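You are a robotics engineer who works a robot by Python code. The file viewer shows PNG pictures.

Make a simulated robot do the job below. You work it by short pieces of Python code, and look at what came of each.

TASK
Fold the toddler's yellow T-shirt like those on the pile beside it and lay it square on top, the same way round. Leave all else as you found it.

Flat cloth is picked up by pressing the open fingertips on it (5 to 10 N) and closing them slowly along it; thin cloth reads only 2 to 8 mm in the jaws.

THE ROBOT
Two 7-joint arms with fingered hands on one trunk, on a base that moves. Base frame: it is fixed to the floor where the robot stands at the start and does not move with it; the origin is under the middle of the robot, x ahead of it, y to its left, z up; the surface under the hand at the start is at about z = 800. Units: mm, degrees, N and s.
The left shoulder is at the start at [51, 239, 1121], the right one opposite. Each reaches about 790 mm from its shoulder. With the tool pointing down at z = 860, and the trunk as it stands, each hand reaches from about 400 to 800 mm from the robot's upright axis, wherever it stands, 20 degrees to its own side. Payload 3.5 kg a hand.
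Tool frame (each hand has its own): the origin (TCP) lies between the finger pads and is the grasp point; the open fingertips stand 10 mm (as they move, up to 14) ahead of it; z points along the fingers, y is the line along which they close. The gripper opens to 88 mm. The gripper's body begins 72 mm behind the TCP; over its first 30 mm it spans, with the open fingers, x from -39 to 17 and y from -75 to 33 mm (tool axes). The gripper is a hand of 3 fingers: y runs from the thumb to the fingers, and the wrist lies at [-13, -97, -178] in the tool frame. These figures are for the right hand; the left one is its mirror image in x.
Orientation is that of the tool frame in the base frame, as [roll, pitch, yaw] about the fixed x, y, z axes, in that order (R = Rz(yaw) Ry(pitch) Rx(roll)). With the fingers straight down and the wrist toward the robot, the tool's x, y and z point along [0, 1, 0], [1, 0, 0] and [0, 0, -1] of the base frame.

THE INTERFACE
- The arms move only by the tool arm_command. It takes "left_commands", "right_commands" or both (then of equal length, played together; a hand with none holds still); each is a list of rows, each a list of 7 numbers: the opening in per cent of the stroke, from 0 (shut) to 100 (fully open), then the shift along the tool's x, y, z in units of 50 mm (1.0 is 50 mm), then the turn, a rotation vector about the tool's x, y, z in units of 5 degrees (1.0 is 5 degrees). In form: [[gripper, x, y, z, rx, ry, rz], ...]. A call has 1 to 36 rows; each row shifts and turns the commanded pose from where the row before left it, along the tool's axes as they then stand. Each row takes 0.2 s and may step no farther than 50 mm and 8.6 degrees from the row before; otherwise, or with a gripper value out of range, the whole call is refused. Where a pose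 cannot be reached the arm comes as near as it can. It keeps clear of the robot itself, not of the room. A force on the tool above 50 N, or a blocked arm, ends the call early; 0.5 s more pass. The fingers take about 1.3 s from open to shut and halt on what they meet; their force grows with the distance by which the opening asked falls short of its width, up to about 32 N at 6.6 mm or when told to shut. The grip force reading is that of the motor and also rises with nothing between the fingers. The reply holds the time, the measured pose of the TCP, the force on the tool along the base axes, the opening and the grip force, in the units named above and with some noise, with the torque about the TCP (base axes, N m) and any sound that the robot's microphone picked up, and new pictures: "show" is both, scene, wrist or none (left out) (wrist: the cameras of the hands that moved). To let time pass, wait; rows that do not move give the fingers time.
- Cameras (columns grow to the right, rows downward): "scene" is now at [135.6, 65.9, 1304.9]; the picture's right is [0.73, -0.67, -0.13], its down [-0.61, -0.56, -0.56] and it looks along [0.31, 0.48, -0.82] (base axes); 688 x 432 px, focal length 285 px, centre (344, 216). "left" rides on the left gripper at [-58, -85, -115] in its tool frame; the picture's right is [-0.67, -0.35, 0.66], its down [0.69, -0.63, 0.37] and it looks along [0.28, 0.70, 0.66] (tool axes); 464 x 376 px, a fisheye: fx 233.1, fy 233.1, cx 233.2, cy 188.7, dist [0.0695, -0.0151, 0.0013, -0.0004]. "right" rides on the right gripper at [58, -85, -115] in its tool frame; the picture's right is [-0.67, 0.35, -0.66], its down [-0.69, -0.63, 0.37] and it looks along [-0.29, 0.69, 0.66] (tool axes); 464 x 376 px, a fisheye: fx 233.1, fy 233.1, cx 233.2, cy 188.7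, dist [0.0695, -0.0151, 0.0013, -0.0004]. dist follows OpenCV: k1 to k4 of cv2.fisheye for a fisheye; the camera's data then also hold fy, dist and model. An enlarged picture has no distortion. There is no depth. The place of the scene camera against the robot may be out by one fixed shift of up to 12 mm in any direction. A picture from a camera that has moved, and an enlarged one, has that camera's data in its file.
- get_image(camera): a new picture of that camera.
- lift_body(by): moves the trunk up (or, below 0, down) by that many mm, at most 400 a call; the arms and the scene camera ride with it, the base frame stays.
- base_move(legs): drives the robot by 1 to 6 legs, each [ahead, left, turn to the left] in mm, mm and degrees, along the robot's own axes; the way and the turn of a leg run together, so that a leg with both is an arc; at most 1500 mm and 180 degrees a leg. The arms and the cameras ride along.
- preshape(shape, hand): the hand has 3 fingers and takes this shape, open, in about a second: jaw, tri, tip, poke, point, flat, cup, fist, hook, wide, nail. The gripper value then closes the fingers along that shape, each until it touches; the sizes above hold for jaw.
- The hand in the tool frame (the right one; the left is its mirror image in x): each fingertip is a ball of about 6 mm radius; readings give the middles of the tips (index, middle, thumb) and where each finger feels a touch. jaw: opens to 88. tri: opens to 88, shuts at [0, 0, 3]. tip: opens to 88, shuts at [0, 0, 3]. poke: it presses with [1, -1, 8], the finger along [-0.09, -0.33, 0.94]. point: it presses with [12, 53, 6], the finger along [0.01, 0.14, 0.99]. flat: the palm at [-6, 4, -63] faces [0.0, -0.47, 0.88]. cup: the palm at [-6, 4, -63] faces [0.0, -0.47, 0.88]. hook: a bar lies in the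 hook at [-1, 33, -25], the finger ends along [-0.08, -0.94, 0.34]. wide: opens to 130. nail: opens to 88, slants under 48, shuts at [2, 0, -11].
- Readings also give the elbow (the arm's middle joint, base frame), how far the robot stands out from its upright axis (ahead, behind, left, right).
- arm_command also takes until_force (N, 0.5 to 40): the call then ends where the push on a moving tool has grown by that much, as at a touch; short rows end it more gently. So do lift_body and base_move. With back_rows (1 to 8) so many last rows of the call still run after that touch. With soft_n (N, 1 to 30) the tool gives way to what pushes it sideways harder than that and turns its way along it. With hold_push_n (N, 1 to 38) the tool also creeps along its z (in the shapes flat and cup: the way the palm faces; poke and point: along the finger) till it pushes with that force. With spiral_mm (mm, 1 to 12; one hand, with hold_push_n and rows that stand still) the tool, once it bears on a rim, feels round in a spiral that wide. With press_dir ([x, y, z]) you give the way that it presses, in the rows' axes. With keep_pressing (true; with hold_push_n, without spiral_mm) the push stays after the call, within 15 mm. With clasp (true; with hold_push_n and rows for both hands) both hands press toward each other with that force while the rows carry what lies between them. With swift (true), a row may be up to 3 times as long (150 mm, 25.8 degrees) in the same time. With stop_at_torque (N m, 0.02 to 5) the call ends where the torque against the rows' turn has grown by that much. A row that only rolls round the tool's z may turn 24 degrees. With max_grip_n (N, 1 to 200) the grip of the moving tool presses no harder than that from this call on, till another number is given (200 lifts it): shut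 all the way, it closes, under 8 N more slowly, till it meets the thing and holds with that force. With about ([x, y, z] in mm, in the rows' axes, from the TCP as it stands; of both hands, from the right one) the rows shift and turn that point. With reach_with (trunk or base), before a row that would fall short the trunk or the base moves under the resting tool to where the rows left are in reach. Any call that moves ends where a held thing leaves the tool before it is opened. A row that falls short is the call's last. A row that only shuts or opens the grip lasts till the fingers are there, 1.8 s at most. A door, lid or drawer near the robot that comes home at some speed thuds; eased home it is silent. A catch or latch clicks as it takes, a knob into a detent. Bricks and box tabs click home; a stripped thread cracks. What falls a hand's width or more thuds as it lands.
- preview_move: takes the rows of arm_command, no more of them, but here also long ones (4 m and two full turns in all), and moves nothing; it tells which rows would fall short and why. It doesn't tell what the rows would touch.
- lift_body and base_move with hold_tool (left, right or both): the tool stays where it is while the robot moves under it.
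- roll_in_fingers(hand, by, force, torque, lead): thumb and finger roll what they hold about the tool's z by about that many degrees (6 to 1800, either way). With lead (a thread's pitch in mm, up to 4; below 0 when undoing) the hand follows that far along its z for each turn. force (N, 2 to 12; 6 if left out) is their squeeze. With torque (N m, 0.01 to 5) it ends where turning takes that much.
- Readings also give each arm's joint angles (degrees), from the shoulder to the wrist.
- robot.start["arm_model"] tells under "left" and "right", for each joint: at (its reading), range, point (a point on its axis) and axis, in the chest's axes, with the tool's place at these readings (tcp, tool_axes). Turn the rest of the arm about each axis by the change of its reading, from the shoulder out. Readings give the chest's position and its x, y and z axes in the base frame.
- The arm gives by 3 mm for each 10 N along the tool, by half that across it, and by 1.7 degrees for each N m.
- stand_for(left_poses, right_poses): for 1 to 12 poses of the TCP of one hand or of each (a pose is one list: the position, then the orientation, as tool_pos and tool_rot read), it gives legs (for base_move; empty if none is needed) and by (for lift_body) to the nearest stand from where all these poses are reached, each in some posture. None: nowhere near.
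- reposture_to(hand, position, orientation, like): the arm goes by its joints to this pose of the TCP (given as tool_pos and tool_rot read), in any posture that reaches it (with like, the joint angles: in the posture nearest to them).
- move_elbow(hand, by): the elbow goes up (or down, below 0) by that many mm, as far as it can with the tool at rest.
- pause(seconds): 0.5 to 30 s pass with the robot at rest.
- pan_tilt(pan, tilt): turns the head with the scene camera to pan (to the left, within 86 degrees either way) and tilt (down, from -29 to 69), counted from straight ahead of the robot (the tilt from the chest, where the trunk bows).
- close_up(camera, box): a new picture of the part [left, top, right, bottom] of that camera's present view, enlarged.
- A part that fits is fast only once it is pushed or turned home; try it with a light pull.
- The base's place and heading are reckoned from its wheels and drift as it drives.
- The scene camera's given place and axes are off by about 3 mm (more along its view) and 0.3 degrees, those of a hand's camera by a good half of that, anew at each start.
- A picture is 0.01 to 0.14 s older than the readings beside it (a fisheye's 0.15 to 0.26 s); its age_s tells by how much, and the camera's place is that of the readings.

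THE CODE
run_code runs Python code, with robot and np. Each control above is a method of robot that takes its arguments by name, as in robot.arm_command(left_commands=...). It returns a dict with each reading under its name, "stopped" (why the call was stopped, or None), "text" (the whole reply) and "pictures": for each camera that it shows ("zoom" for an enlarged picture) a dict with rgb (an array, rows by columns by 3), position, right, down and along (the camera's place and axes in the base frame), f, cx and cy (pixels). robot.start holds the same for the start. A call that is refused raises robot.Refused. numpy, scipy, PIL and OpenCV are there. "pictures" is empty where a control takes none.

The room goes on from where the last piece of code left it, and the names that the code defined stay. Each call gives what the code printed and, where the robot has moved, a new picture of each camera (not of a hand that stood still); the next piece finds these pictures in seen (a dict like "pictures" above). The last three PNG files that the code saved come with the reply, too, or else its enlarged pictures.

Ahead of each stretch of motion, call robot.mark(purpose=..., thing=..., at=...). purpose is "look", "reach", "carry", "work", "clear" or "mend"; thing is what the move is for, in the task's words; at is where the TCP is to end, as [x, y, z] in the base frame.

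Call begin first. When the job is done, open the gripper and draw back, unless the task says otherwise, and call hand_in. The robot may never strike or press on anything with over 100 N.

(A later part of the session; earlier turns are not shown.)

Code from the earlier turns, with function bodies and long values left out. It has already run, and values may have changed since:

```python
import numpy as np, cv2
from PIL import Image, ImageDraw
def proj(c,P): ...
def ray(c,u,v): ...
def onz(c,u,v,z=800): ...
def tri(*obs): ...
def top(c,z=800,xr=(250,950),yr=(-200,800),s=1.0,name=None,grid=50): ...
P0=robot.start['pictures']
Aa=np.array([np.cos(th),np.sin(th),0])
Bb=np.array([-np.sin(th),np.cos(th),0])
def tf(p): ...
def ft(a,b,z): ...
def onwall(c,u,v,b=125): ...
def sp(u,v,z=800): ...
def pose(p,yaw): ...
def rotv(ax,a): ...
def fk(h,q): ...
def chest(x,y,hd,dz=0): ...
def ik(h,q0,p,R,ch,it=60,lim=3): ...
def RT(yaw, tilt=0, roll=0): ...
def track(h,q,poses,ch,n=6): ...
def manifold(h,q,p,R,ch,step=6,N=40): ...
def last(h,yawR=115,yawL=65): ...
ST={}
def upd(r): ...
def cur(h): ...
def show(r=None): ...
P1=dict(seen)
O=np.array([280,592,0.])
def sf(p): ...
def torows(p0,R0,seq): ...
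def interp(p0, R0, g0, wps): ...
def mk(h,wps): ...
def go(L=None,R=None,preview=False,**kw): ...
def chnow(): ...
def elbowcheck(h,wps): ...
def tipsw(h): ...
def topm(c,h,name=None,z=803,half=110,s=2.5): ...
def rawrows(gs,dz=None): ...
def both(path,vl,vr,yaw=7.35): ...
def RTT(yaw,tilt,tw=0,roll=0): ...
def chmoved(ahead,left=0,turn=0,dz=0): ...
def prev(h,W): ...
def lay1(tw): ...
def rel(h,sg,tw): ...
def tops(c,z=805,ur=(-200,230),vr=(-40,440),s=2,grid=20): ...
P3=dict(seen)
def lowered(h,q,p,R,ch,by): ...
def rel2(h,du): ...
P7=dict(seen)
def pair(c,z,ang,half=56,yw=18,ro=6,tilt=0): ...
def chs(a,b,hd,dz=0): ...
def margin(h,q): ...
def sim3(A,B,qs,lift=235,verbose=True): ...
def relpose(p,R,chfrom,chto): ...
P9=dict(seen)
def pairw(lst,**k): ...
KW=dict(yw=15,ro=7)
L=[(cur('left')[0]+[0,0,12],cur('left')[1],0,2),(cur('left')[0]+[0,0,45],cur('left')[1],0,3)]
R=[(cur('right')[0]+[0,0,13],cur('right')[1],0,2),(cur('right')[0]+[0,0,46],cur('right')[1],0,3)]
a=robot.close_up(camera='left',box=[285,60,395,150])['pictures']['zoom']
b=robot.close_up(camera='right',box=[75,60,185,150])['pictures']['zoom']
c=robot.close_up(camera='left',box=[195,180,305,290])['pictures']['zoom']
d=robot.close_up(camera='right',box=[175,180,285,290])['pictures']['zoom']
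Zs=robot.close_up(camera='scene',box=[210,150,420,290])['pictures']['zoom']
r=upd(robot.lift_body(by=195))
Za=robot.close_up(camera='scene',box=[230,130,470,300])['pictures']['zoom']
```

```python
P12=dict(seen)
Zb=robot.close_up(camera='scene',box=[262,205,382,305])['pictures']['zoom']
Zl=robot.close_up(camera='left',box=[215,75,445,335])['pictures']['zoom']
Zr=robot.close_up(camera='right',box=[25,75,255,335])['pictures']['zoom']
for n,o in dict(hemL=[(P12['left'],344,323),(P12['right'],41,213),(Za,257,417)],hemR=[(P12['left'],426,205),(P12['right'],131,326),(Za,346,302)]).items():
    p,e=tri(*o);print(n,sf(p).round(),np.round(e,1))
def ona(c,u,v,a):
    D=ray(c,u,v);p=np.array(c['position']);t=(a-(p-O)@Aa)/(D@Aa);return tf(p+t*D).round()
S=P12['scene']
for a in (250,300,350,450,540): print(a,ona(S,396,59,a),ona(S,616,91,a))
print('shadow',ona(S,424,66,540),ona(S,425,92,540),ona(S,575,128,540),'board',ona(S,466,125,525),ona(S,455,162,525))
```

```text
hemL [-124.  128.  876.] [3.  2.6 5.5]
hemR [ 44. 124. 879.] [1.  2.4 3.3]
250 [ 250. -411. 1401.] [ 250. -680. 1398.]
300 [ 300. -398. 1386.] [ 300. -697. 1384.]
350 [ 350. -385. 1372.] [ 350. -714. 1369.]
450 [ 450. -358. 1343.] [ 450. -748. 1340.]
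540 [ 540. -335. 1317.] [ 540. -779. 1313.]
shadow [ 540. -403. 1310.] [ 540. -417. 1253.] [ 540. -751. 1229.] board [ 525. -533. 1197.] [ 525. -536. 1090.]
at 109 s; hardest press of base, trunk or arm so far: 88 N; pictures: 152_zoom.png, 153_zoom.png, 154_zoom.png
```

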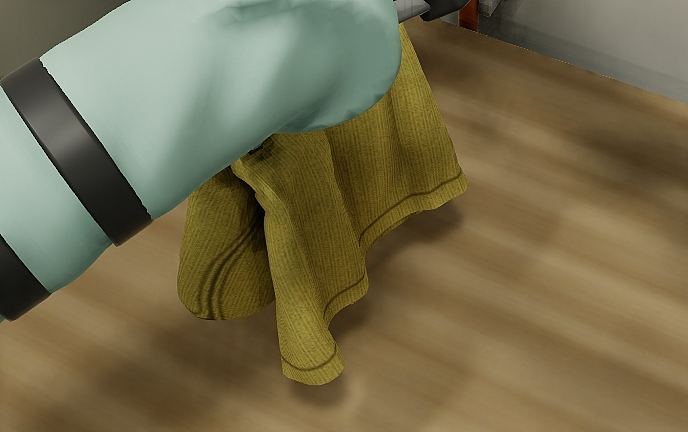

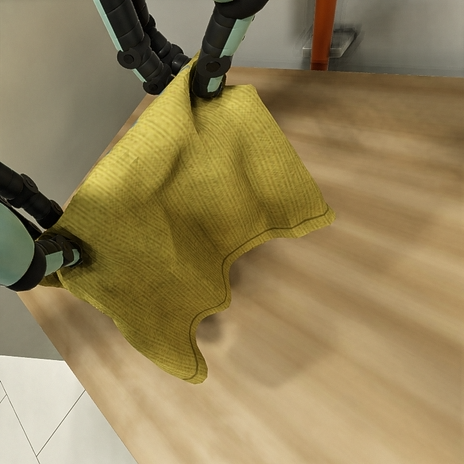

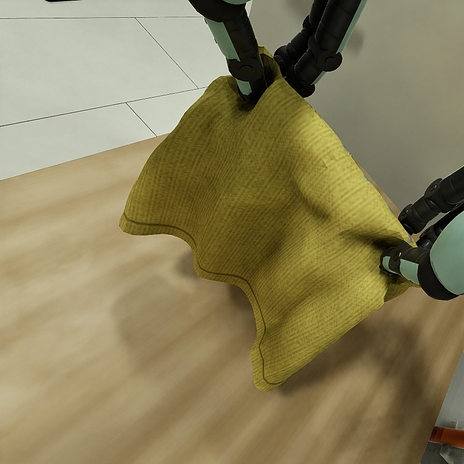

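```python
for uv in [(575,268),(683,380),(665,400),(620,392),(520,360),(480,320),(527,409),(688,412)]: print(uv,[tf(onz(P3['scene'],*uv,z)).round()[:2] for z in (0,250,800)])
x,y,hd=ST['robot x, y, heading'];A=tf([x,y,0]);print(A,hd-11.2)
pl,Rl=cur('left');pr,Rr=cur('right');print('sep',np.linalg.norm(pl-pr))
def legs_to(a,b,h):
    P=ft(a,b,0);turn=11.2+h-hd;d=rotv([0,0,1],-np.radians(hd+turn/2))@(P-[x,y,0]);k=1/np.sinc(np.radians(turn)/2/np.pi)
    return [d[0]*k,d[1]*k,turn]
for B in [(-310,-600,3),(-315,-590,0)]:
    lg=legs_to(*B);ch=chmoved(*lg);print(B,np.round(lg))
    way=[(ft(330,-650,0),1040,25,0),(ft(372,-640,0),1005,9.5,0),(ft(300,-637,0),985,9.5,8),(ft(210,-636,0),925,9.5,20),(ft(150,-636,0),885,9.5,28),(ft(128,-636,0),872,9.5,30),(ft(90,-636,0),890,9.5,20)]
    for h in ('left','right'):
        print(h,'rides to',tf(relpose(*cur(h),chnow(),ch)[0]).round())
        for q,e,pts in track(h,ST[h+'_joint angles'],[pair(c,z,ang,tilt=t,**KW)[h] for c,z,ang,t in way],ch): print('    ',q.round(),round(e),round(margin(h,q)),tf(pts[3]).round(),tf(pts[5]).round())
```

```text
(575, 268) [array([  655., -1279.]), array([  486., -1120.]), array([ 112., -772.])]
(683, 380) [array([  279., -1622.]), array([  181., -1398.]), array([ -34., -905.])]
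(665, 400) [array([  182., -1542.]), array([  103., -1333.]), array([ -71., -874.])]
(620, 392) [array([  156., -1391.]), array([   82., -1211.]), array([ -81., -815.])]
(520, 360) [array([  150., -1035.]), array([  77., -923.]), array([ -83., -677.])]
(480, 320) [array([ 260., -871.]), array([ 166., -790.]), array([ -41., -614.])]
(527, 409) [array([  -16., -1060.]), array([ -57., -944.]), array([-148., -687.])]
(688, 412) [array([  166., -1610.]), array([   90., -1388.]), array([ -77., -900.])]
[-277.32684405 -562.95499071    0.        ] 39.5
sep 113.00734489403779
(-310, -600, 3) [-45. -23. -36.]
left rides to [ 214. -608. 1047.]
     [ 70.  12. -57.  50.  59. -68.  71.] 0 35 [  -3. -379. 1235.] [ 220. -559. 1215.]
     [ 78.  -2. -69.   6.  98. -41.  11.] 31 4 [  -5. -433. 1250.] [ 258. -517. 1169.]
     [ 77.  21. -94.  58.  60. -34.  73.] 0 44 [   6. -341. 1267.] [ 195. -520. 1147.]
     [ 57.  27. -86.  83.  13. -53. 105.] 0 50 [ -41. -284. 1182.] [  74. -518. 1060.]
     [ 44.  26. -86.  88.  -9. -62. 115.] 0 49 [ -87. -274. 1127.] [  -3. -517. 1000.]
     [ 41.  26. -87.  88. -15. -64. 118.] 0 49 [-103. -272. 1113.] [ -29. -517.  981.]
     [ 42.  30. -86. 101.   2. -70. 110.] 0 43 [-100. -253. 1124.] [ -46. -518. 1025.]
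right rides to [ 298. -684. 1047.]
     [ 60.  24. -34.  50.  76. -68.  16.] 0 47 [   8. -886. 1210.] [ 275. -781. 1215.]
     [ 64.  17. -37.  35.  63. -57.  28.] 0 33 [  14. -844. 1217.] [ 284. -752. 1180.]
     [ 45.  27. -41.  75.  45. -62.  52.] 0 50 [ -40. -922. 1146.] [ 188. -748. 1146.]
     [ 23.  28. -42.  94.  12. -54.  64.] 0 50 [-135. -949. 1077.] [  67. -746. 1060.]
     [  9.  24. -43.  97. -17. -45.  71.] 0 47 [-211. -946. 1045.] [ -10. -745. 1000.]
     [  4.  23. -43.  97. -26. -41.  74.] 0 46 [-238. -942. 1039.] [ -36. -745.  981.]
     [  3.  27. -44. 109.  -4. -56.  67.] 0 35 [-241. -962. 1046.] [ -53. -746. 1025.]
(-315, -590, 0) [-45. -13. -40.]
left rides to [ 207. -626. 1047.]
     [ 69.  14. -56.  52.  58. -70.  73.] 0 37 [   4. -372. 1234.] [ 220. -559. 1215.]
     [ 78.  -0. -66.   5.  94. -41.  12.] 26 3 [ 1.000e+00 -4.320e+02  1.251e+03] [ 263. -518. 1171.]
     [ 75.  -3. -44.   5.  70. -41.  11.] 44 3 [ -10. -462. 1249.] [ 250. -533. 1148.]
     [ 62. -12.   4.   5.  -7. -21.  21.] 110 3 [ -36. -467. 1195.] [ 183. -565. 1037.]
     [  37.  -18.   -4.    5. -146.  -50.  168.] 118 3 [-119. -469. 1103.] [  17. -569.  871.]
     [  34.  -17.  -49.    5. -100.  -60.  169.] 115 3 [-145. -479. 1090.] [ -17. -570.  849.]
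     [  30.  -20.  -25.    5. -122.  -61.  169.] 159 3 [-154. -484. 1087.] [ -45. -589.  843.]
right rides to [ 288. -705. 1047.]
     [ 65.  19. -34.  39.  78. -66.   8.] 0 37 [-1.000e+00 -8.600e+02  1.227e+03] [ 275. -781. 1215.]
     [ 74.   9. -39.  11.  73. -48.  10.] 2 9 [   7. -790. 1256.] [ 281. -752. 1180.]
     [ 50.  26. -46.  69.  48. -57.  50.] 0 49 [ -46. -913. 1162.] [ 188. -748. 1146.]
     [ 28.  28. -46.  90.  13. -52.  64.] 0 51 [-139. -945. 1087.] [  67. -746. 1060.]
     [ 13.  25. -45.  94. -15. -43.  71.] 0 48 [-215. -940. 1051.] [ -10. -745. 1000.]
     [  8.  24. -45.  95. -25. -40.  74.] 0 47 [-242. -936. 1042.] [ -36. -745.  981.]
     [  7.  28. -47. 107.  -2. -55.  68.] 0 37 [-243. -959. 1051.] [ -53. -746. 1025.]
at 109 s; hardest press of base, trunk or arm so far: 88 N; pictures: none, as the robot has not moved
```

```python
crop=cv2.resize(P3['scene']['rgb'][330:432,460:688],None,fx=4,fy=4,interpolation=cv2.INTER_CUBIC);Image.fromarray(crop).save('a.png')
ims=[]
for c in (P0['scene'],P1['scene'],P7['scene'],P0['right'],P9['scene'],P12['scene']):
    im=c['rgb'].copy()
    for z,col in ((0,(255,0,0)),(250,(0,255,0)),(500,(0,0,255)),(800,(255,255,0))):
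        uv=proj(c,np.array([onz(P3['scene'],u,409,z) for u in (527,580,640,688)]))
        for p in uv:
            if abs(p).max()<2000: cv2.circle(im,(int(p[0]),int(p[1])),4,col,-1)
        print(z,uv[0].round(),end=' | ')
    print();ims.append(cv2.resize(im,(688,432)))
Image.fromarray(np.vstack([np.hstack(ims[:2]),np.hstack(ims[2:4])])).save('b.png')
```

```text
0 [578. 467.] | 250 [575. 464.] | 500 [571. 459.] | 800 [560. 446.] | 
0 [530. 434.] | 250 [530. 440.] | 500 [532. 450.] | 800 [536. 478.] | 
0 [515. 447.] | 250 [512. 457.] | 500 [507. 474.] | 800 [493. 519.] | 
0 [169. 345.] | 250 [170. 359.] | 500 [170. 383.] | 800 [174. 457.] | 
0 [493. 475.] | 250 [490. 482.] | 500 [486. 494.] | 800 [473. 527.] | 
0 [496. 526.] | 250 [486. 526.] | 500 [470. 525.] | 800 [437. 523.] |
at 109 s; hardest press of base, trunk or arm so far: 88 N; pictures: a.png, b.png
```

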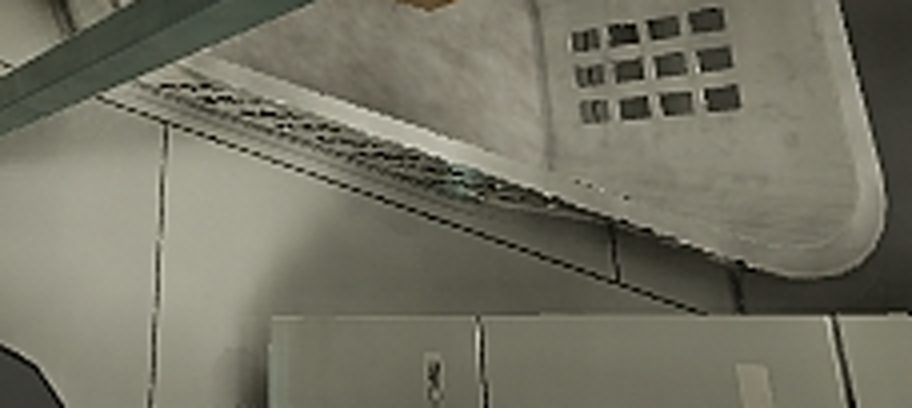

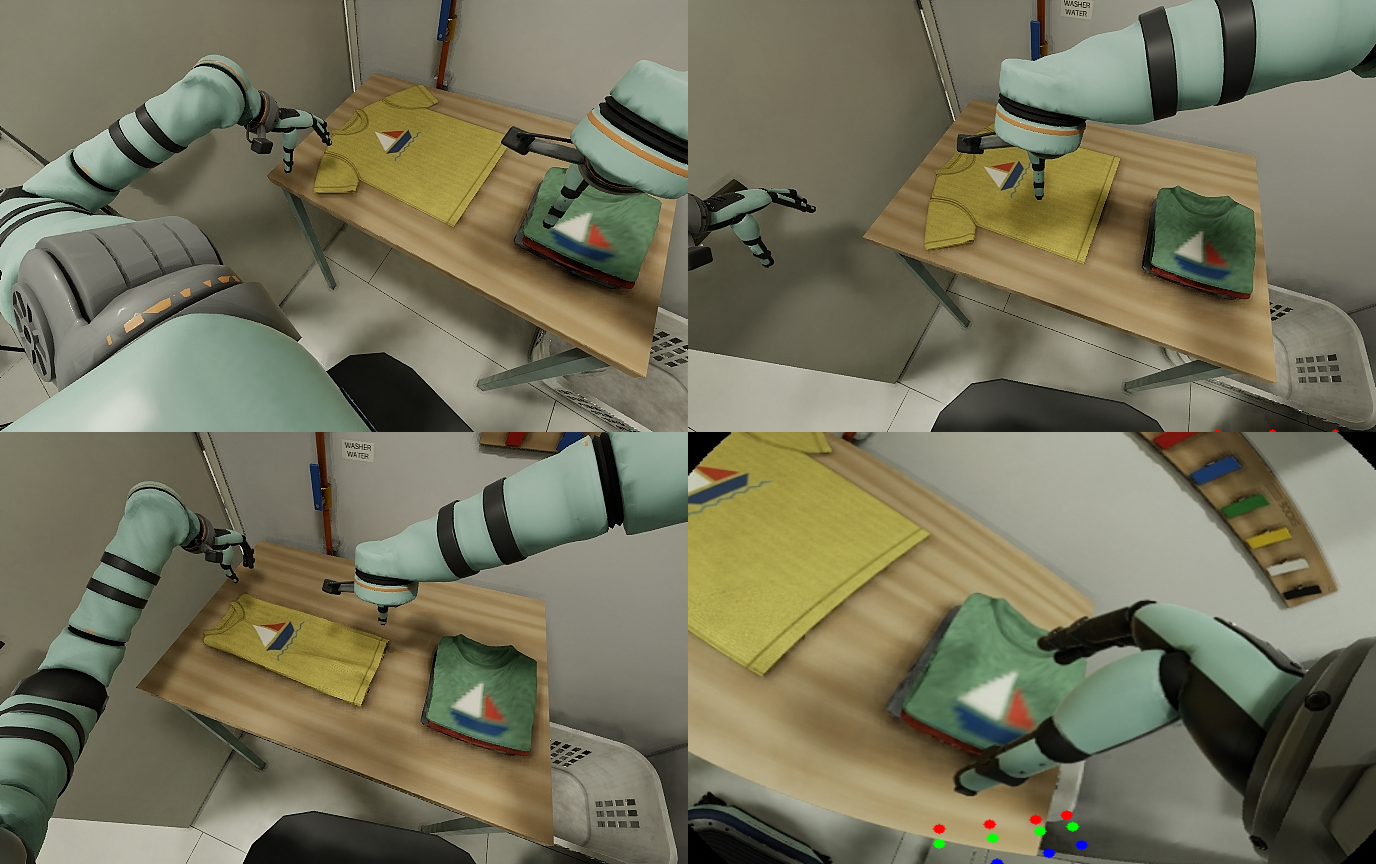

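```python
robot.mark(purpose='look',thing='cabinet right of the table, room for the right elbow',at=ST['right_tool_pos'])
r=upd(robot.pan_tilt(pan=-86,tilt=45));S3=r['pictures']['scene']
top(S3,z=0,xr=(-700,900),yr=(-1200,200),s=0.55,grid=100,name='a.png');
```

```text
at 111 s; hardest press of base, trunk or arm so far: 88 N; pictures: scene, a.png
```

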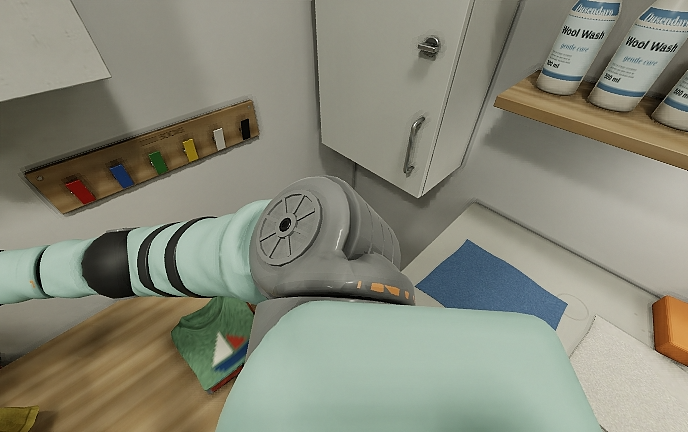

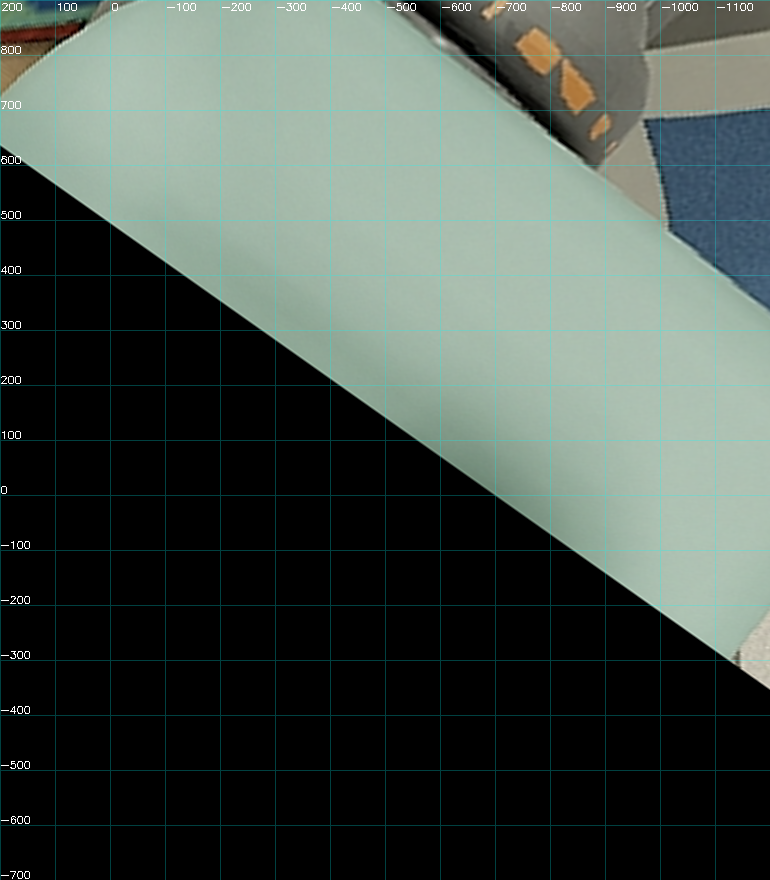

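```python
print(tf(S3['position']))
def onb(c,u,v,b):
    D=ray(c,u,v);p=np.array(c['position']);t=(b-(p-O)@Bb)/(D@Bb);return tf(p+t*D).round()
print('counter far corner',ona(S3,474,201,-16),'edge',ona(S3,403,270,-16))
for z in (800,850,900): print(z,[tf(onz(S3,*uv,z)).round() for uv in [(474,201),(403,270),(688,315),(415,285)]])
for b in (-1100,-1200,-1300,-1400): print('shelf',b,onb(S3,496,100,b),onb(S3,688,155,b),'cab',onb(S3,420,197,b),onb(S3,321,143,b))
print('cab at back wall',ona(S3,321,143,540),'room corner',ona(S3,355,175,545))
print([ (tf(onz(P3['scene'],u,409,0)).round(), onb(P3['scene'],u,409,-1060)) for u in (527,580,668,688)])
```

```text
[-214.02726956 -630.94479781 1528.1       ]
counter far corner [  -16. -1614.   768.] edge [  -16. -1108.   819.]
800 [array([  -24., -1572.,   800.]), array([  -11., -1121.,   800.]), array([ -657., -1542.,   800.]), array([  -66., -1102.,   800.])]
850 [array([  -37., -1507.,   850.]), array([  -25., -1087.,   850.]), array([ -626., -1479.,   850.]), array([  -76., -1070.,   850.])]
900 [array([  -50., -1443.,   900.]), array([  -39., -1054.,   900.]), array([ -596., -1417.,   900.]), array([  -86., -1038.,   900.])]
shelf -1100 [  -89. -1100.  1351.] [ -308. -1100.  1354.] cab [  -12. -1100.  1109.] [  311. -1100.  1111.]
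shelf -1200 [  -62. -1200.  1313.] [ -328. -1200.  1317.] cab [   32. -1200.  1020.] [  423. -1200.  1021.]
shelf -1300 [  -35. -1300.  1275.] [ -348. -1300.  1280.] cab [   75. -1300.   930.] [  534. -1300.   932.]
shelf -1400 [   -8. -1400.  1237.] [ -368. -1400.  1243.] cab [  118. -1400.   841.] [  646. -1400.   843.]
cab at back wall [  540. -1305.   928.] room corner [  545. -1531.   646.]
[(array([  -16., -1060.,    -0.]), array([-1.60e+01, -1.06e+03,  1.00e+00])), (array([   48., -1244.,     0.]), array([  -17., -1060.,   303.])), (array([  153., -1545.,     0.]), array([  -17., -1060.,   579.])), (array([  177., -1613.,     0.]), array([  -17., -1060.,   621.]))]
at 111 s; hardest press of base, trunk or arm so far: 88 N; pictures: none, as the robot has not moved
```

```python
B=(-322,-615,2);lg=legs_to(*B);ch=chmoved(*lg);print(np.round(lg))
way=[(ft(320,-648,0),1042,25,12),(ft(368,-638,0),1003,9.5,24),(ft(300,-637,0),985,9.5,26),(ft(210,-636,0),925,9.5,28),(ft(150,-636,0),885,9.5,30),(ft(128,-636,0),872,9.5,30),(ft(90,-636,0),890,9.5,20)]
ok=True
for h in ('left','right'):
    print(h,'rides to',tf(relpose(*cur(h),chnow(),ch)[0]).round())
    for q,e,pts in track(h,ST[h+'_joint angles'],[pair(c,z,ang,tilt=t,**KW)[h] for c,z,ang,t in way],ch):
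        print('    ',q.round(),round(e),round(margin(h,q)),tf(pts[3]).round(),tf(pts[5]).round());ok&=e<1 and margin(h,q)>15
print(ok)
if ok:
    robot.mark(purpose='carry',thing='yellow T-shirt, folded in half, onto the pile',at=ft(128,-580,872).round().tolist())
    upd(robot.pan_tilt(pan=0,tilt=54))
    r=upd(robot.base_move(legs=[[float(v) for v in lg]]));show();print(tf([*ST['robot x, y, heading'][:2],0]))
```

```text
[-61. -33. -38.]
left rides to [ 199. -635. 1048.]
     [ 67.  20. -65.  65.  45. -66.  85.] 0 43 [ -15. -354. 1227.] [ 177. -565. 1196.]
     [ 69.  13. -74.  37.  35. -22.  61.] 0 35 [ -16. -390. 1223.] [ 223. -519. 1128.]
     [ 55.  23. -65.  67.  15. -40.  77.] 0 46 [ -48. -322. 1174.] [ 151. -518. 1105.]
     [ 38.  24. -62.  82.  -4. -47.  85.] 0 47 [-112. -295. 1109.] [  57. -517. 1040.]
     [ 27.  24. -63.  87. -19. -48.  91.] 0 47 [-162. -289. 1076.] [  -7. -517.  994.]
     [ 24.  24. -64.  88. -23. -49.  93.] 0 47 [-179. -287. 1067.] [ -29. -517.  981.]
     [ 24.  28. -64. 100.  -1. -60.  84.] 0 44 [-179. -268. 1075.] [ -46. -518. 1025.]
right rides to [ 284. -710. 1048.]
     [ 54.  23. -32.  60.  64. -57.  16.] 0 46 [ -27. -912. 1180.] [ 231. -787. 1195.]
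     [ 50.  14. -30.  53.  23. -39.  37.] 0 37 [ -41. -873. 1149.] [ 216. -748. 1128.]
     [ 34.  15. -29.  76.  14. -47.  44.] 0 38 [ -99. -899. 1093.] [ 144. -747. 1105.]
     [ 16.  14. -31.  89.  -3. -43.  48.] 0 37 [-188. -907. 1043.] [  50. -745. 1040.]
     [  4.  11. -32.  92. -18. -36.  51.] 0 34 [-253. -902. 1026.] [ -14. -745.  994.]
     [  0.  11. -32.  93. -22. -33.  51.] 0 34 [-275. -900. 1023.] [ -36. -745.  981.]
     [ -1.  14. -34. 105.  -2. -52.  48.] 0 37 [-283. -918. 1025.] [ -53. -746. 1025.]
True
t 115.0 stopped None base [84.5, -78.7, 13.1] chest [60.5, -82.1, 1322.2]
left [599.5, 15.0, 1047.9] [179.0, 6.6, 133.5] F [1.6, 0.8, -0.6] w 0.0 g 32.0 elbow(tf) [ -41. -404. 1182.] q [59.9, 6.7, -53.0, 77.2, 56.2, -123.2, 136.1]
right [697.3, -43.2, 1047.8] [179.1, -6.5, 163.8] F [-0.4, -0.1, 0.5] w 0.0 g 32.3 elbow(tf) [ -10. -895. 1211.] q [60.4, 22.7, -28.5, 47.4, 98.3, -84.6, -17.6]
[-322.04971223 -619.95380703    0.        ]
at 116 s; hardest press of base, trunk or arm so far: 88 N; pictures: scene, right, left
```

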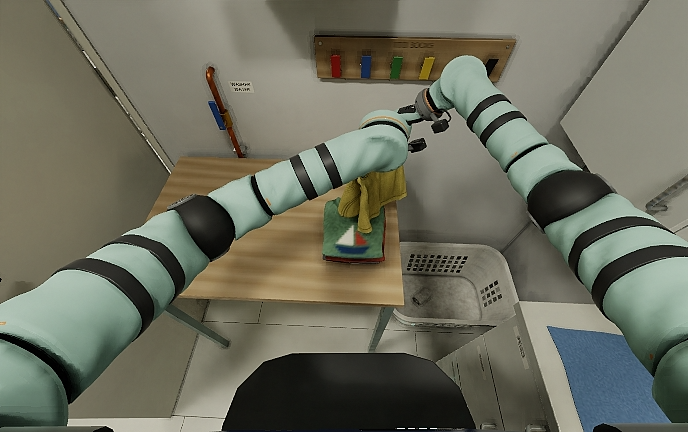

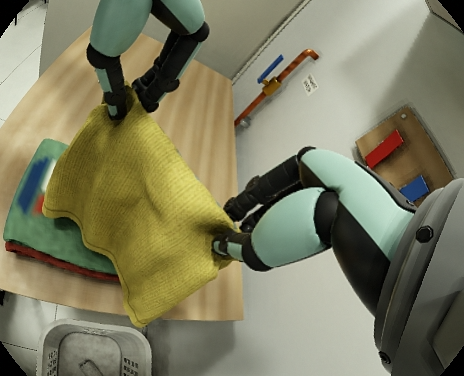

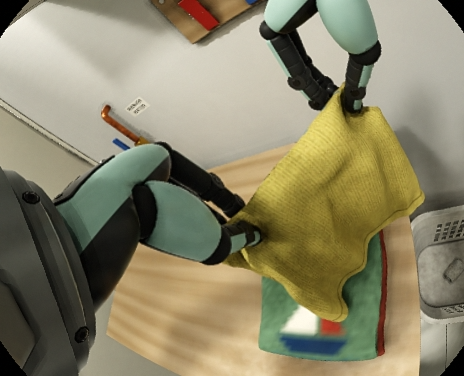

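```python
P13=dict(seen)
print(ST['left_fingertips'],ST['right_fingertips'])
Zp=robot.close_up(camera='scene',box=[290,165,450,315])['pictures']['zoom']
def topt(c,z,ar=(-20,420),br=(-800,-480),s=2,grid=20):
    us=np.arange(ar[1],ar[0],-1/s);vs=np.arange(br[1],br[0],-1/s)
    Uu,Vv=np.meshgrid(us,vs,indexing='ij')
    Pw=O+Uu[...,None]*Aa+Vv[...,None]*Bb+np.array([0,0,z])
    uv=proj(c,Pw).astype(np.float32)
    im=np.ascontiguousarray(cv2.remap(c['rgb'],uv[...,0]-.5,uv[...,1]-.5,cv2.INTER_CUBIC));ov=im.copy()
    for x in range(int(np.ceil(ar[0]/grid))*grid,int(ar[1])+1,grid):
        r_=int((ar[1]-x)*s);cv2.line(ov,(0,r_),(im.shape[1],r_),(0,255,255),1)
    for y in range(int(np.ceil(br[0]/grid))*grid,int(br[1])+1,grid):
        c_=int((br[1]-y)*s);cv2.line(ov,(c_,0),(c_,im.shape[0]),(0,255,255),1)
    im=cv2.addWeighted(im,.78,ov,.22,0)
    for x in range(int(np.ceil(ar[0]/grid))*grid,int(ar[1])+1,grid): cv2.putText(im,str(x),(0,int((ar[1]-x)*s)-2),0,.35,(255,255,255),1)
    for y in range(int(np.ceil(br[0]/grid))*grid,int(br[1])+1,grid): cv2.putText(im,str(-y),(int((br[1]-y)*s)+1,10),0,.35,(255,255,255),1)
    return im
Image.fromarray(np.hstack([topt(Zp,852,ar=(40,380)),topt(P13['left'],852,ar=(40,380))])).save('a.png')
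a=robot.close_up(camera='left',box=[285,60,395,150])['pictures']['zoom'];b=robot.close_up(camera='right',box=[75,60,185,150])['pictures']['zoom']
Image.fromarray(np.hstack([a['rgb'],b['rgb']])).save('b.png');Image.fromarray(Zp['rgb']).save('c.png')
```

```text
[[-5.6, 6.6, 4.4], [11.9, 5.6, 2.1], [-2.2, -4.8, 2.9]] [[5.1, 7.3, 2.8], [-12.4, 6.7, 2.2], [-1.6, -7.1, 1.6]]
at 117 s; hardest press of base, trunk or arm so far: 88 N; pictures: a.png, b.png, c.png
```

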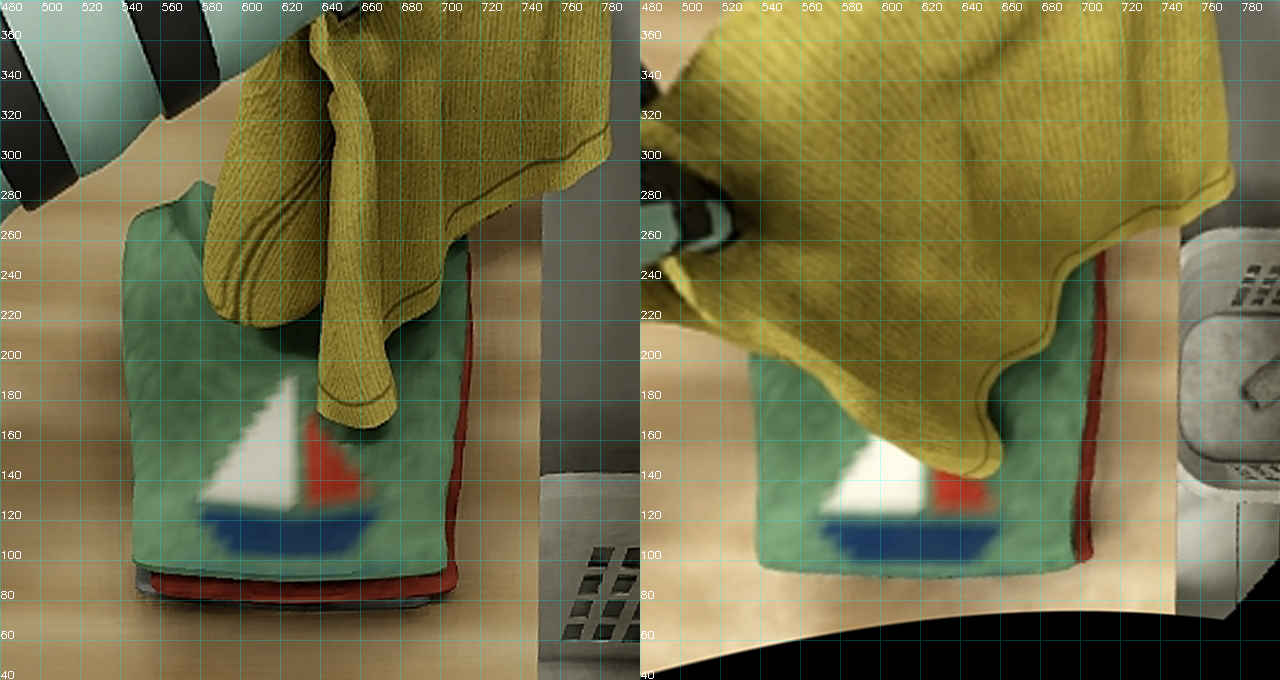

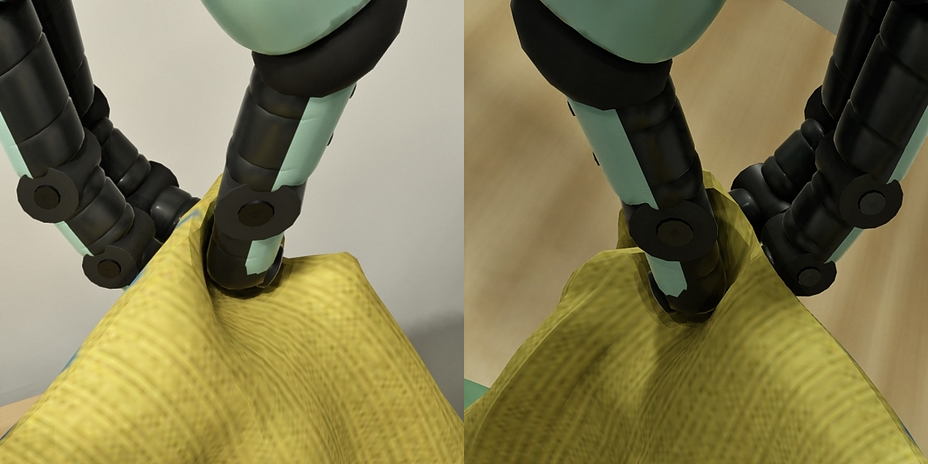

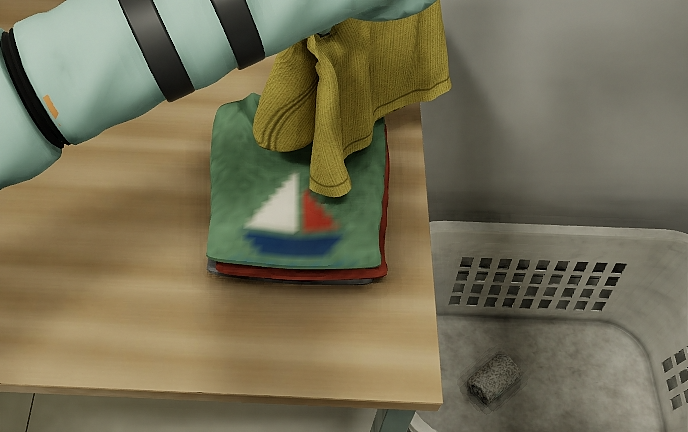

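```python
AN=9.9
L,R=pairw([(ft(300,-650,0),1048,34,7,0,5),(ft(350,-632,0),1040,16,17,0,5),(ft(368,-628,0),1010,AN,24,0,4)],half=56.5,**KW)
go(L,R,preview=True);elbowcheck('left',L);elbowcheck('right',R)
r=go(L,R)
Zp=robot.close_up(camera='scene',box=[270,120,450,290])['pictures']['zoom']
```

```text
every row is in reach
left fingertips at the last pose, as now bent (base frame): [[760.0, 95.0, 1009.0], [759.0, 112.0, 1009.0], [748.0, 99.0, 1006.0]]
right fingertips at the last pose, as now bent (base frame): [[775.0, -1.0, 1010.0], [783.0, -17.0, 1010.0], [766.0, -13.0, 1005.0]]
left max elbow b -353.0 forearm b -397.0 min z 1191.0 1188.0 err 0.3 end q [ 68.  15. -70.  39.  36. -24.  57.] [ -19. -379. 1221.]
right max elbow b -871.0 forearm b -839.0 min z 1155.0 1133.0 err 0.3 end q [ 51.  15. -32.  53.  24. -39.  39.] [ -38. -871. 1155.]
t 121.4 stopped None base [84.6, -78.7, 13.2] chest [60.6, -81.4, 1323.3]
left [754.5, 100.8, 1010.3] [156.9, 0.5, 83.5] F [0.1, -0.6, 0.2] w 0.0 g 32.5 elbow(tf) [ -25. -378. 1220.] q [67.2, 14.3, -67.3, 40.0, 34.8, -25.3, 56.0]
right [770.1, -11.0, 1009.4] [156.8, -0.6, 116.5] F [0.3, 1.7, -0.6] w 0.0 g 32.1 elbow(tf) [ -42. -877. 1149.] q [49.2, 15.2, -31.1, 56.2, 23.6, -40.6, 38.9]
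at 122 s; hardest press of base, trunk or arm so far: 88 N; pictures: scene, right, left, 165_zoom.png
```

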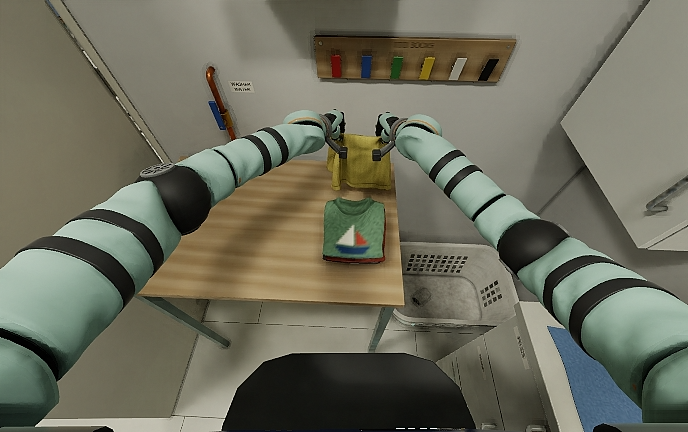

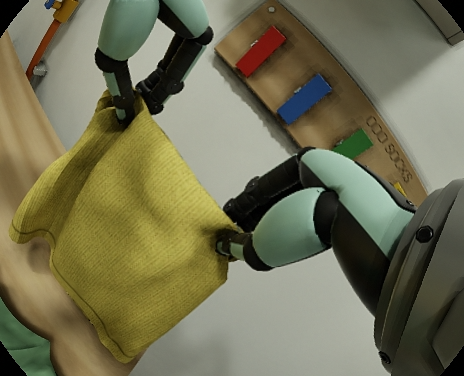

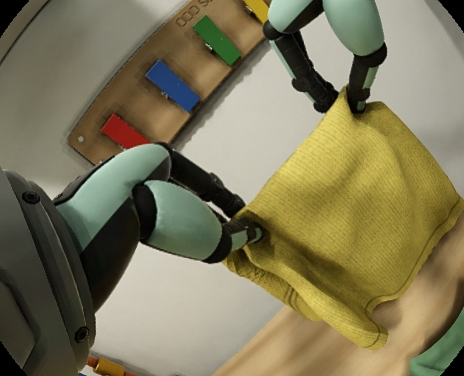

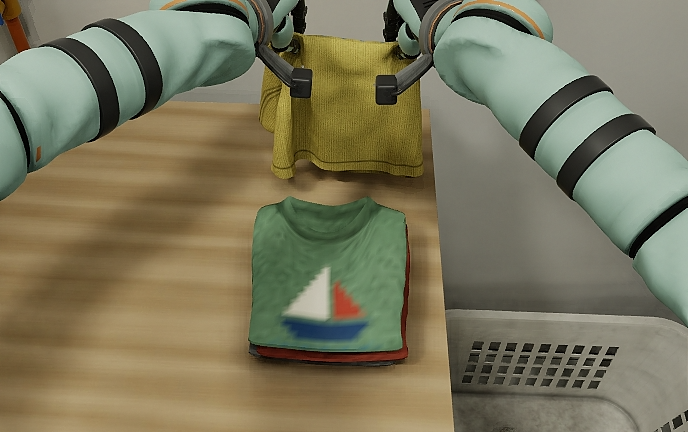

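```python
P14=dict(seen)
for n,o in dict(hemL=[(P14['left'],381,348),(P14['right'],13,240),(Zp,283,179)],hemR=[(P14['right'],126,363),(Zp,423,177)],mid=[(P14['left'],400,296),(P14['right'],52,268),(Zp,322,170)]).items():
    p,e=tri(*o);print(n,tf(p).round(),np.round(e,1))
Zl=robot.close_up(camera='left',box=[215,200,415,362])['pictures']['zoom']
Zq=robot.close_up(camera='scene',box=[315,125,405,210])['pictures']['zoom']
Image.fromarray(Zl['rgb']).save('a.png');Image.fromarray(Zq['rgb']).save('b.png');Image.fromarray(topt(Zp,852,ar=(40,380))).save('c.png')
```

```text
hemL [ 322. -568.  842.] [5.1 3.2 2.5]
hemR [ 336. -738.  838.] [2.8 2.8]
mid [ 342. -615.  840.] [2.  0.7 1.8]
at 126 s; hardest press of base, trunk or arm so far: 88 N; pictures: a.png, b.png, c.png
```

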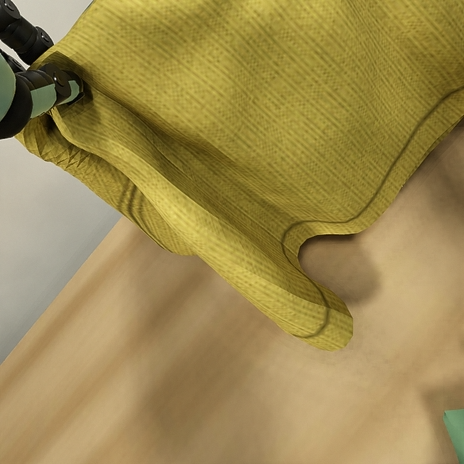

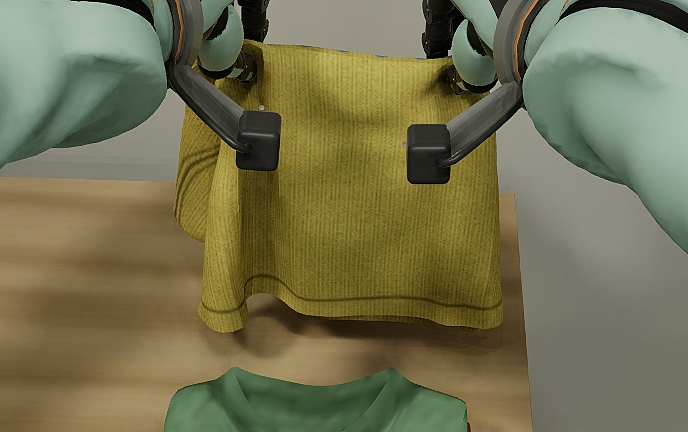

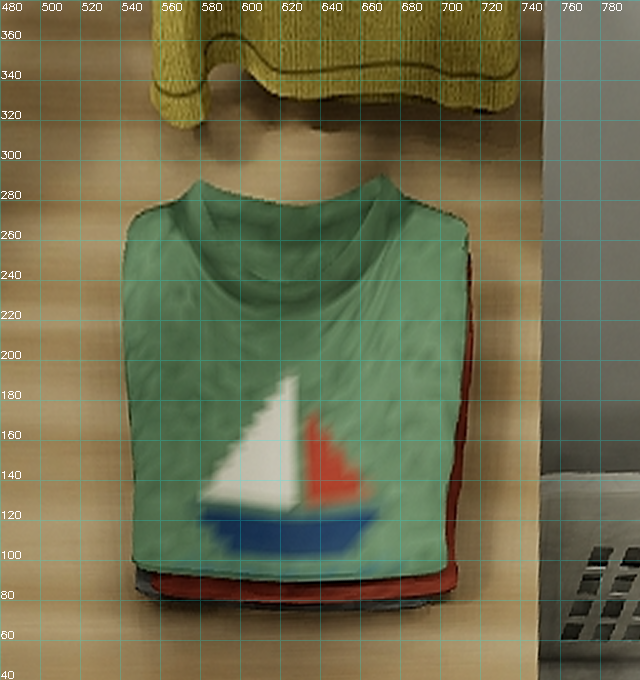

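```python
lay=[(ft(318,-627,0),1003,AN,25,0,5),(ft(265,-626,0),982,AN,27,0,5),(ft(205,-624,0),935,AN,31,0,6),(ft(165,-623,0),900,AN,36,0,4),(ft(138,-622,0),882,AN,40,0,3),(ft(118,-622,0),875,AN,42,0,3)]
L,R=pairw(lay,half=56.5,**KW)
go(L,R,preview=True)
for h,W in (('left',L),('right',R)):
    for q,e,pts in track(h,ST[h+'_joint angles'],[(w[0],w[1]) for w in W],chnow())[2:]: print(h,q.round(),round(e,1),tf(pts[3]).round(),tf(pts[5]).round())
robot.mark(purpose='carry',thing='yellow T-shirt, folded in half, onto the pile',at=L[-1][0].round().tolist())
r=go(L[:4],R[:4])
Zp=robot.close_up(camera='scene',box=[280,160,430,290])['pictures']['zoom']
```

```text
every row is in reach
left fingertips at the last pose, as now bent (base frame): [[513.0, 56.0, 876.0], [510.0, 73.0, 877.0], [502.0, 57.0, 870.0]]
right fingertips at the last pose, as now bent (base frame): [[530.0, -42.0, 876.0], [539.0, -54.0, 878.0], [525.0, -55.0, 871.0]]
left [ 33.  24. -57.  85.  -9. -46.  81.] 0.0 [-135. -288. 1096.] [  45. -506. 1041.]
left [ 23.  22. -57.  86. -30. -42.  90.] 0.0 [-182. -292. 1066.] [  -4. -504.  992.]
left [ 17.  21. -56.  85. -47. -41.  98.] 0.2 [-213. -295. 1051.] [ -37. -503.  962.]
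left [ 14.  21. -57.  85. -55. -41. 103.] 0.1 [-232. -295. 1046.] [ -59. -503.  948.]
right [ 15.  13. -32.  90.  -8. -42.  51.] 0.0 [-192. -904. 1043.] [  40. -735. 1041.]
right [  5.   9. -31.  90. -30. -30.  56.] 0.0 [-248. -889. 1026.] [  -9. -734.  992.]
right [ -3.   3. -26.  88. -52. -19.  61.] 0.0 [-291. -862. 1021.] [ -42. -733.  962.]
right [ -9.  -3. -21.  88. -68.  -9.  64.] 0.1 [-322. -835. 1022.] [ -64. -733.  948.]
t 130.7 stopped None base [84.6, -78.7, 13.2] chest [57.9, -80.9, 1323.5]
left [550.7, 71.9, 899.6] [145.3, -2.9, 83.5] F [-1.1, -0.6, 0.7] w 0.0 g 31.6 elbow(tf) [-179. -286. 1067.] q [24.2, 23.4, -58.4, 86.3, -29.8, -43.4, 91.6]
right [570.7, -41.6, 899.3] [145.4, 3.2, 116.2] F [0.7, 1.1, 0.1] w 0.0 g 32.3 elbow(tf) [-246. -890. 1028.] q [5.5, 9.6, -31.4, 89.8, -30.2, -30.8, 56.8]
at 131 s; hardest press of base, trunk or arm so far: 88 N; pictures: scene, right, left, 171_zoom.png
```

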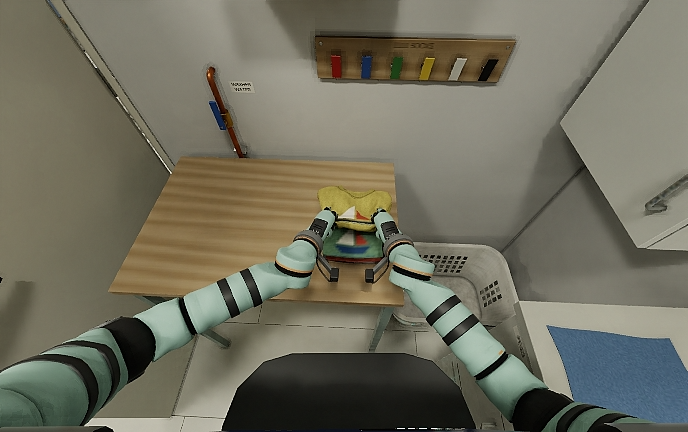

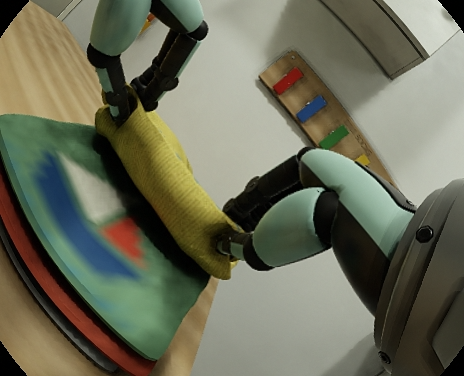

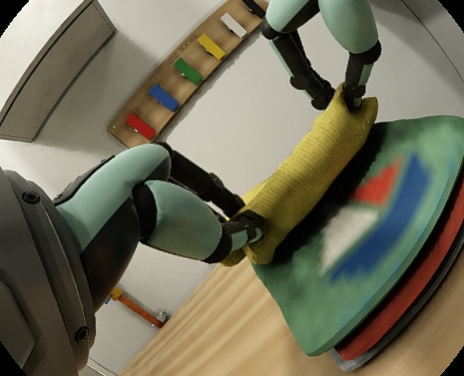

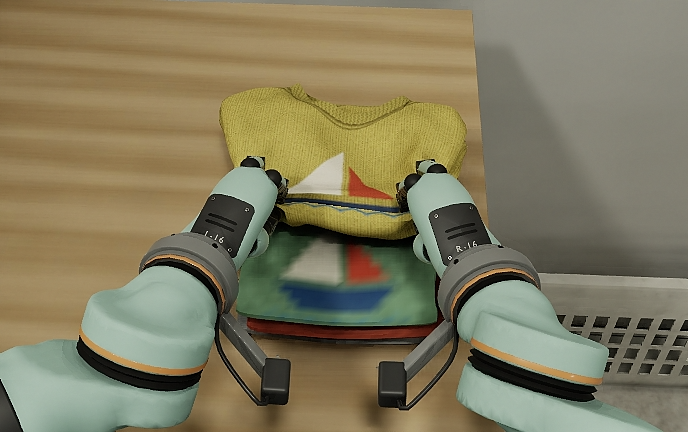

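```python
L,R=pairw([(ft(138,-622,0),883,AN,39,0,3),(ft(118,-622,0),876,AN,40,0,3)],half=56.5,**KW)
r=go(L,R)
Zp=robot.close_up(camera='scene',box=[280,160,430,290])['pictures']['zoom']
Image.fromarray(Zp['rgb']).save('a.png');Image.fromarray(topt(Zp,875,ar=(40,380))).save('b.png')
print([tf(t).round() for t in tipsw('left')],[tf(t).round() for t in tipsw('right')])
```

```text
t 132.5 stopped None base [84.6, -78.7, 13.2] chest [55.2, -82.0, 1322.5]
left [504.9, 59.2, 876.8] [141.1, -4.2, 83.6] F [2.1, -0.2, 5.0] w 0.0 g 31.7 elbow(tf) [-224. -288. 1048.] q [15.6, 21.8, -58.8, 87.1, -48.8, -43.4, 100.7]
right [528.3, -49.8, 878.0] [141.6, 4.0, 115.9] F [0.4, 1.5, 2.0] w 0.0 g 32.0 elbow(tf) [-304. -876. 1018.] q [-4.3, 6.0, -29.9, 90.3, -55.7, -21.5, 68.5]
[array([ 123., -573.,  879.]), array([ 125., -556.,  879.]), array([ 113., -571.,  872.])] [array([ 123., -672.,  879.]), array([ 130., -686.,  880.]), array([ 117., -682.,  874.])]
at 133 s; hardest press of base, trunk or arm so far: 88 N; pictures: scene, right, left, a.png, b.png
```

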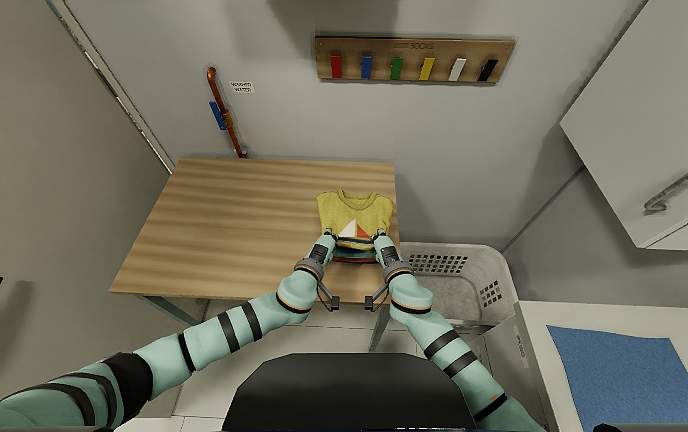

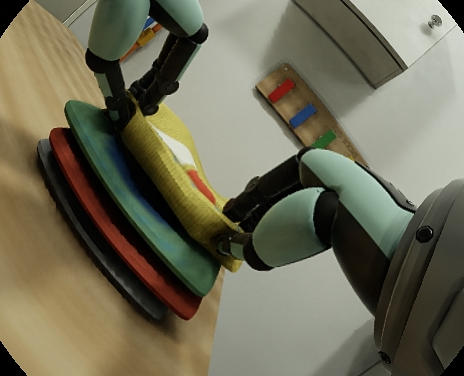

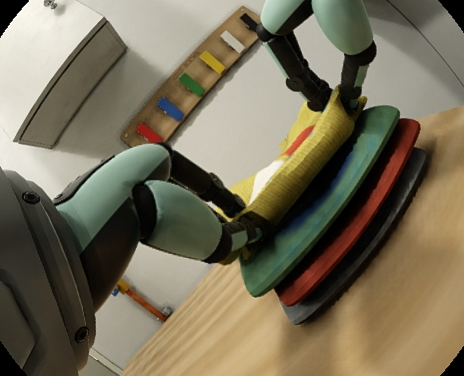

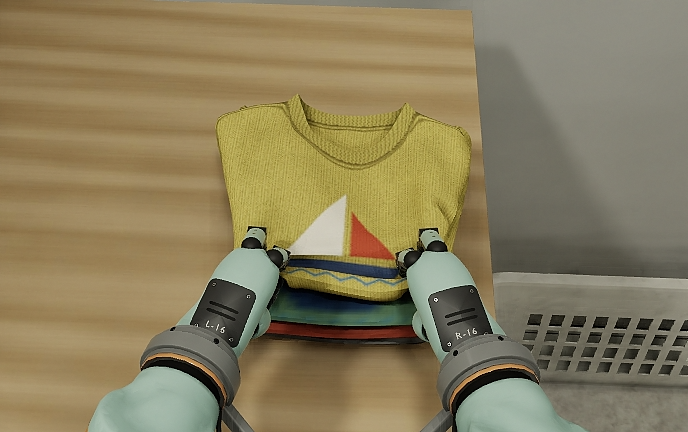

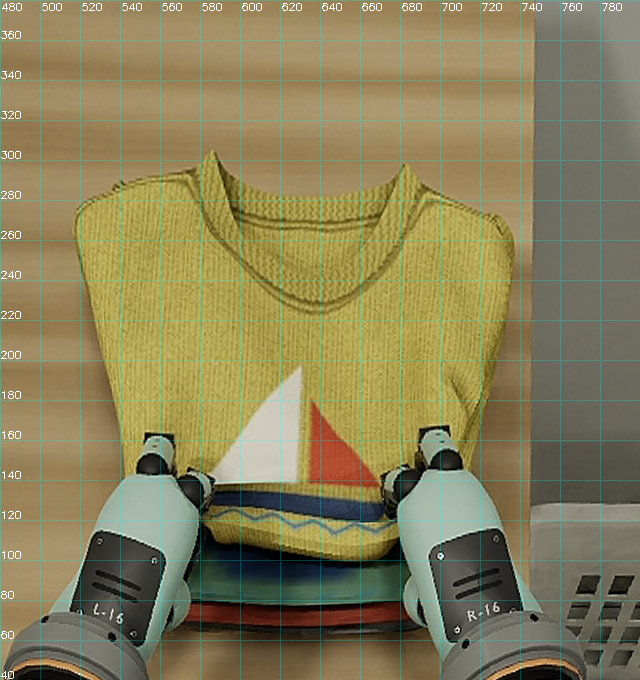

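```python
def rel3(h,s):
    p,R=cur(h);p1=p+R[:,1]*15+[0,0,4]+s*4*Bb
    R2=pair(p,0,AN,tilt=30,**KW)[h][1];R3=pair(p,0,AN,tilt=10,**KW)[h][1]
    return [(p+[0,0,3],R,0,1),(p1,R,42,3),(p1,R,42,2),(p1-26*Aa+s*6*Bb+[0,0,1],R,42,3),(p1-46*Aa+s*22*Bb+[0,0,12],R2,42,3),(p1-25*Aa+s*70*Bb+[0,0,70],R3,42,5)]
L=rel3('left',1);R=rel3('right',-1)
go(L,R,preview=True)
for h,W in (('left',L),('right',R)):
    for q,e,pts in track(h,ST[h+'_joint angles'],[(w[0],w[1]) for w in W],chnow())[3:]: print(h,q.round(),round(e,1),tf(pts[3]).round(),tf(pts[5]).round())
```

```text
every row is in reach
left fingertips at the last pose, as now bent (base frame): [[488.0, 118.0, 957.0], [485.0, 135.0, 957.0], [475.0, 118.0, 957.0]]
right fingertips at the last pose, as now bent (base frame): [[531.0, -115.0, 958.0], [541.0, -128.0, 957.0], [526.0, -127.0, 958.0]]
left [ 14.  25. -59.  93. -46. -45.  98.] 0.0 [-238. -276. 1051.] [ -74. -497.  970.]
left [ 15.  30. -59. 104. -19. -52.  85.] 0.0 [-233. -247. 1065.] [ -77. -483. 1011.]
left [ 30.  43. -55. 113.  33. -66.  74.] 0.0 [-167. -196. 1134.] [  -9. -436. 1118.]
right [ -6.   9. -32.  96. -49. -25.  65.] 0.0 [-313. -890. 1022.] [ -74. -738.  972.]
right [ -3.  18. -37. 106. -19. -42.  57.] 0.0 [-301. -935. 1030.] [ -78. -755. 1012.]
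right [  9.  28. -29. 116.  32. -76.  53.] 0.0 [-226. -984. 1058.] [ -10. -804. 1119.]
at 133 s; hardest press of base, trunk or arm so far: 88 N; pictures: scene
```

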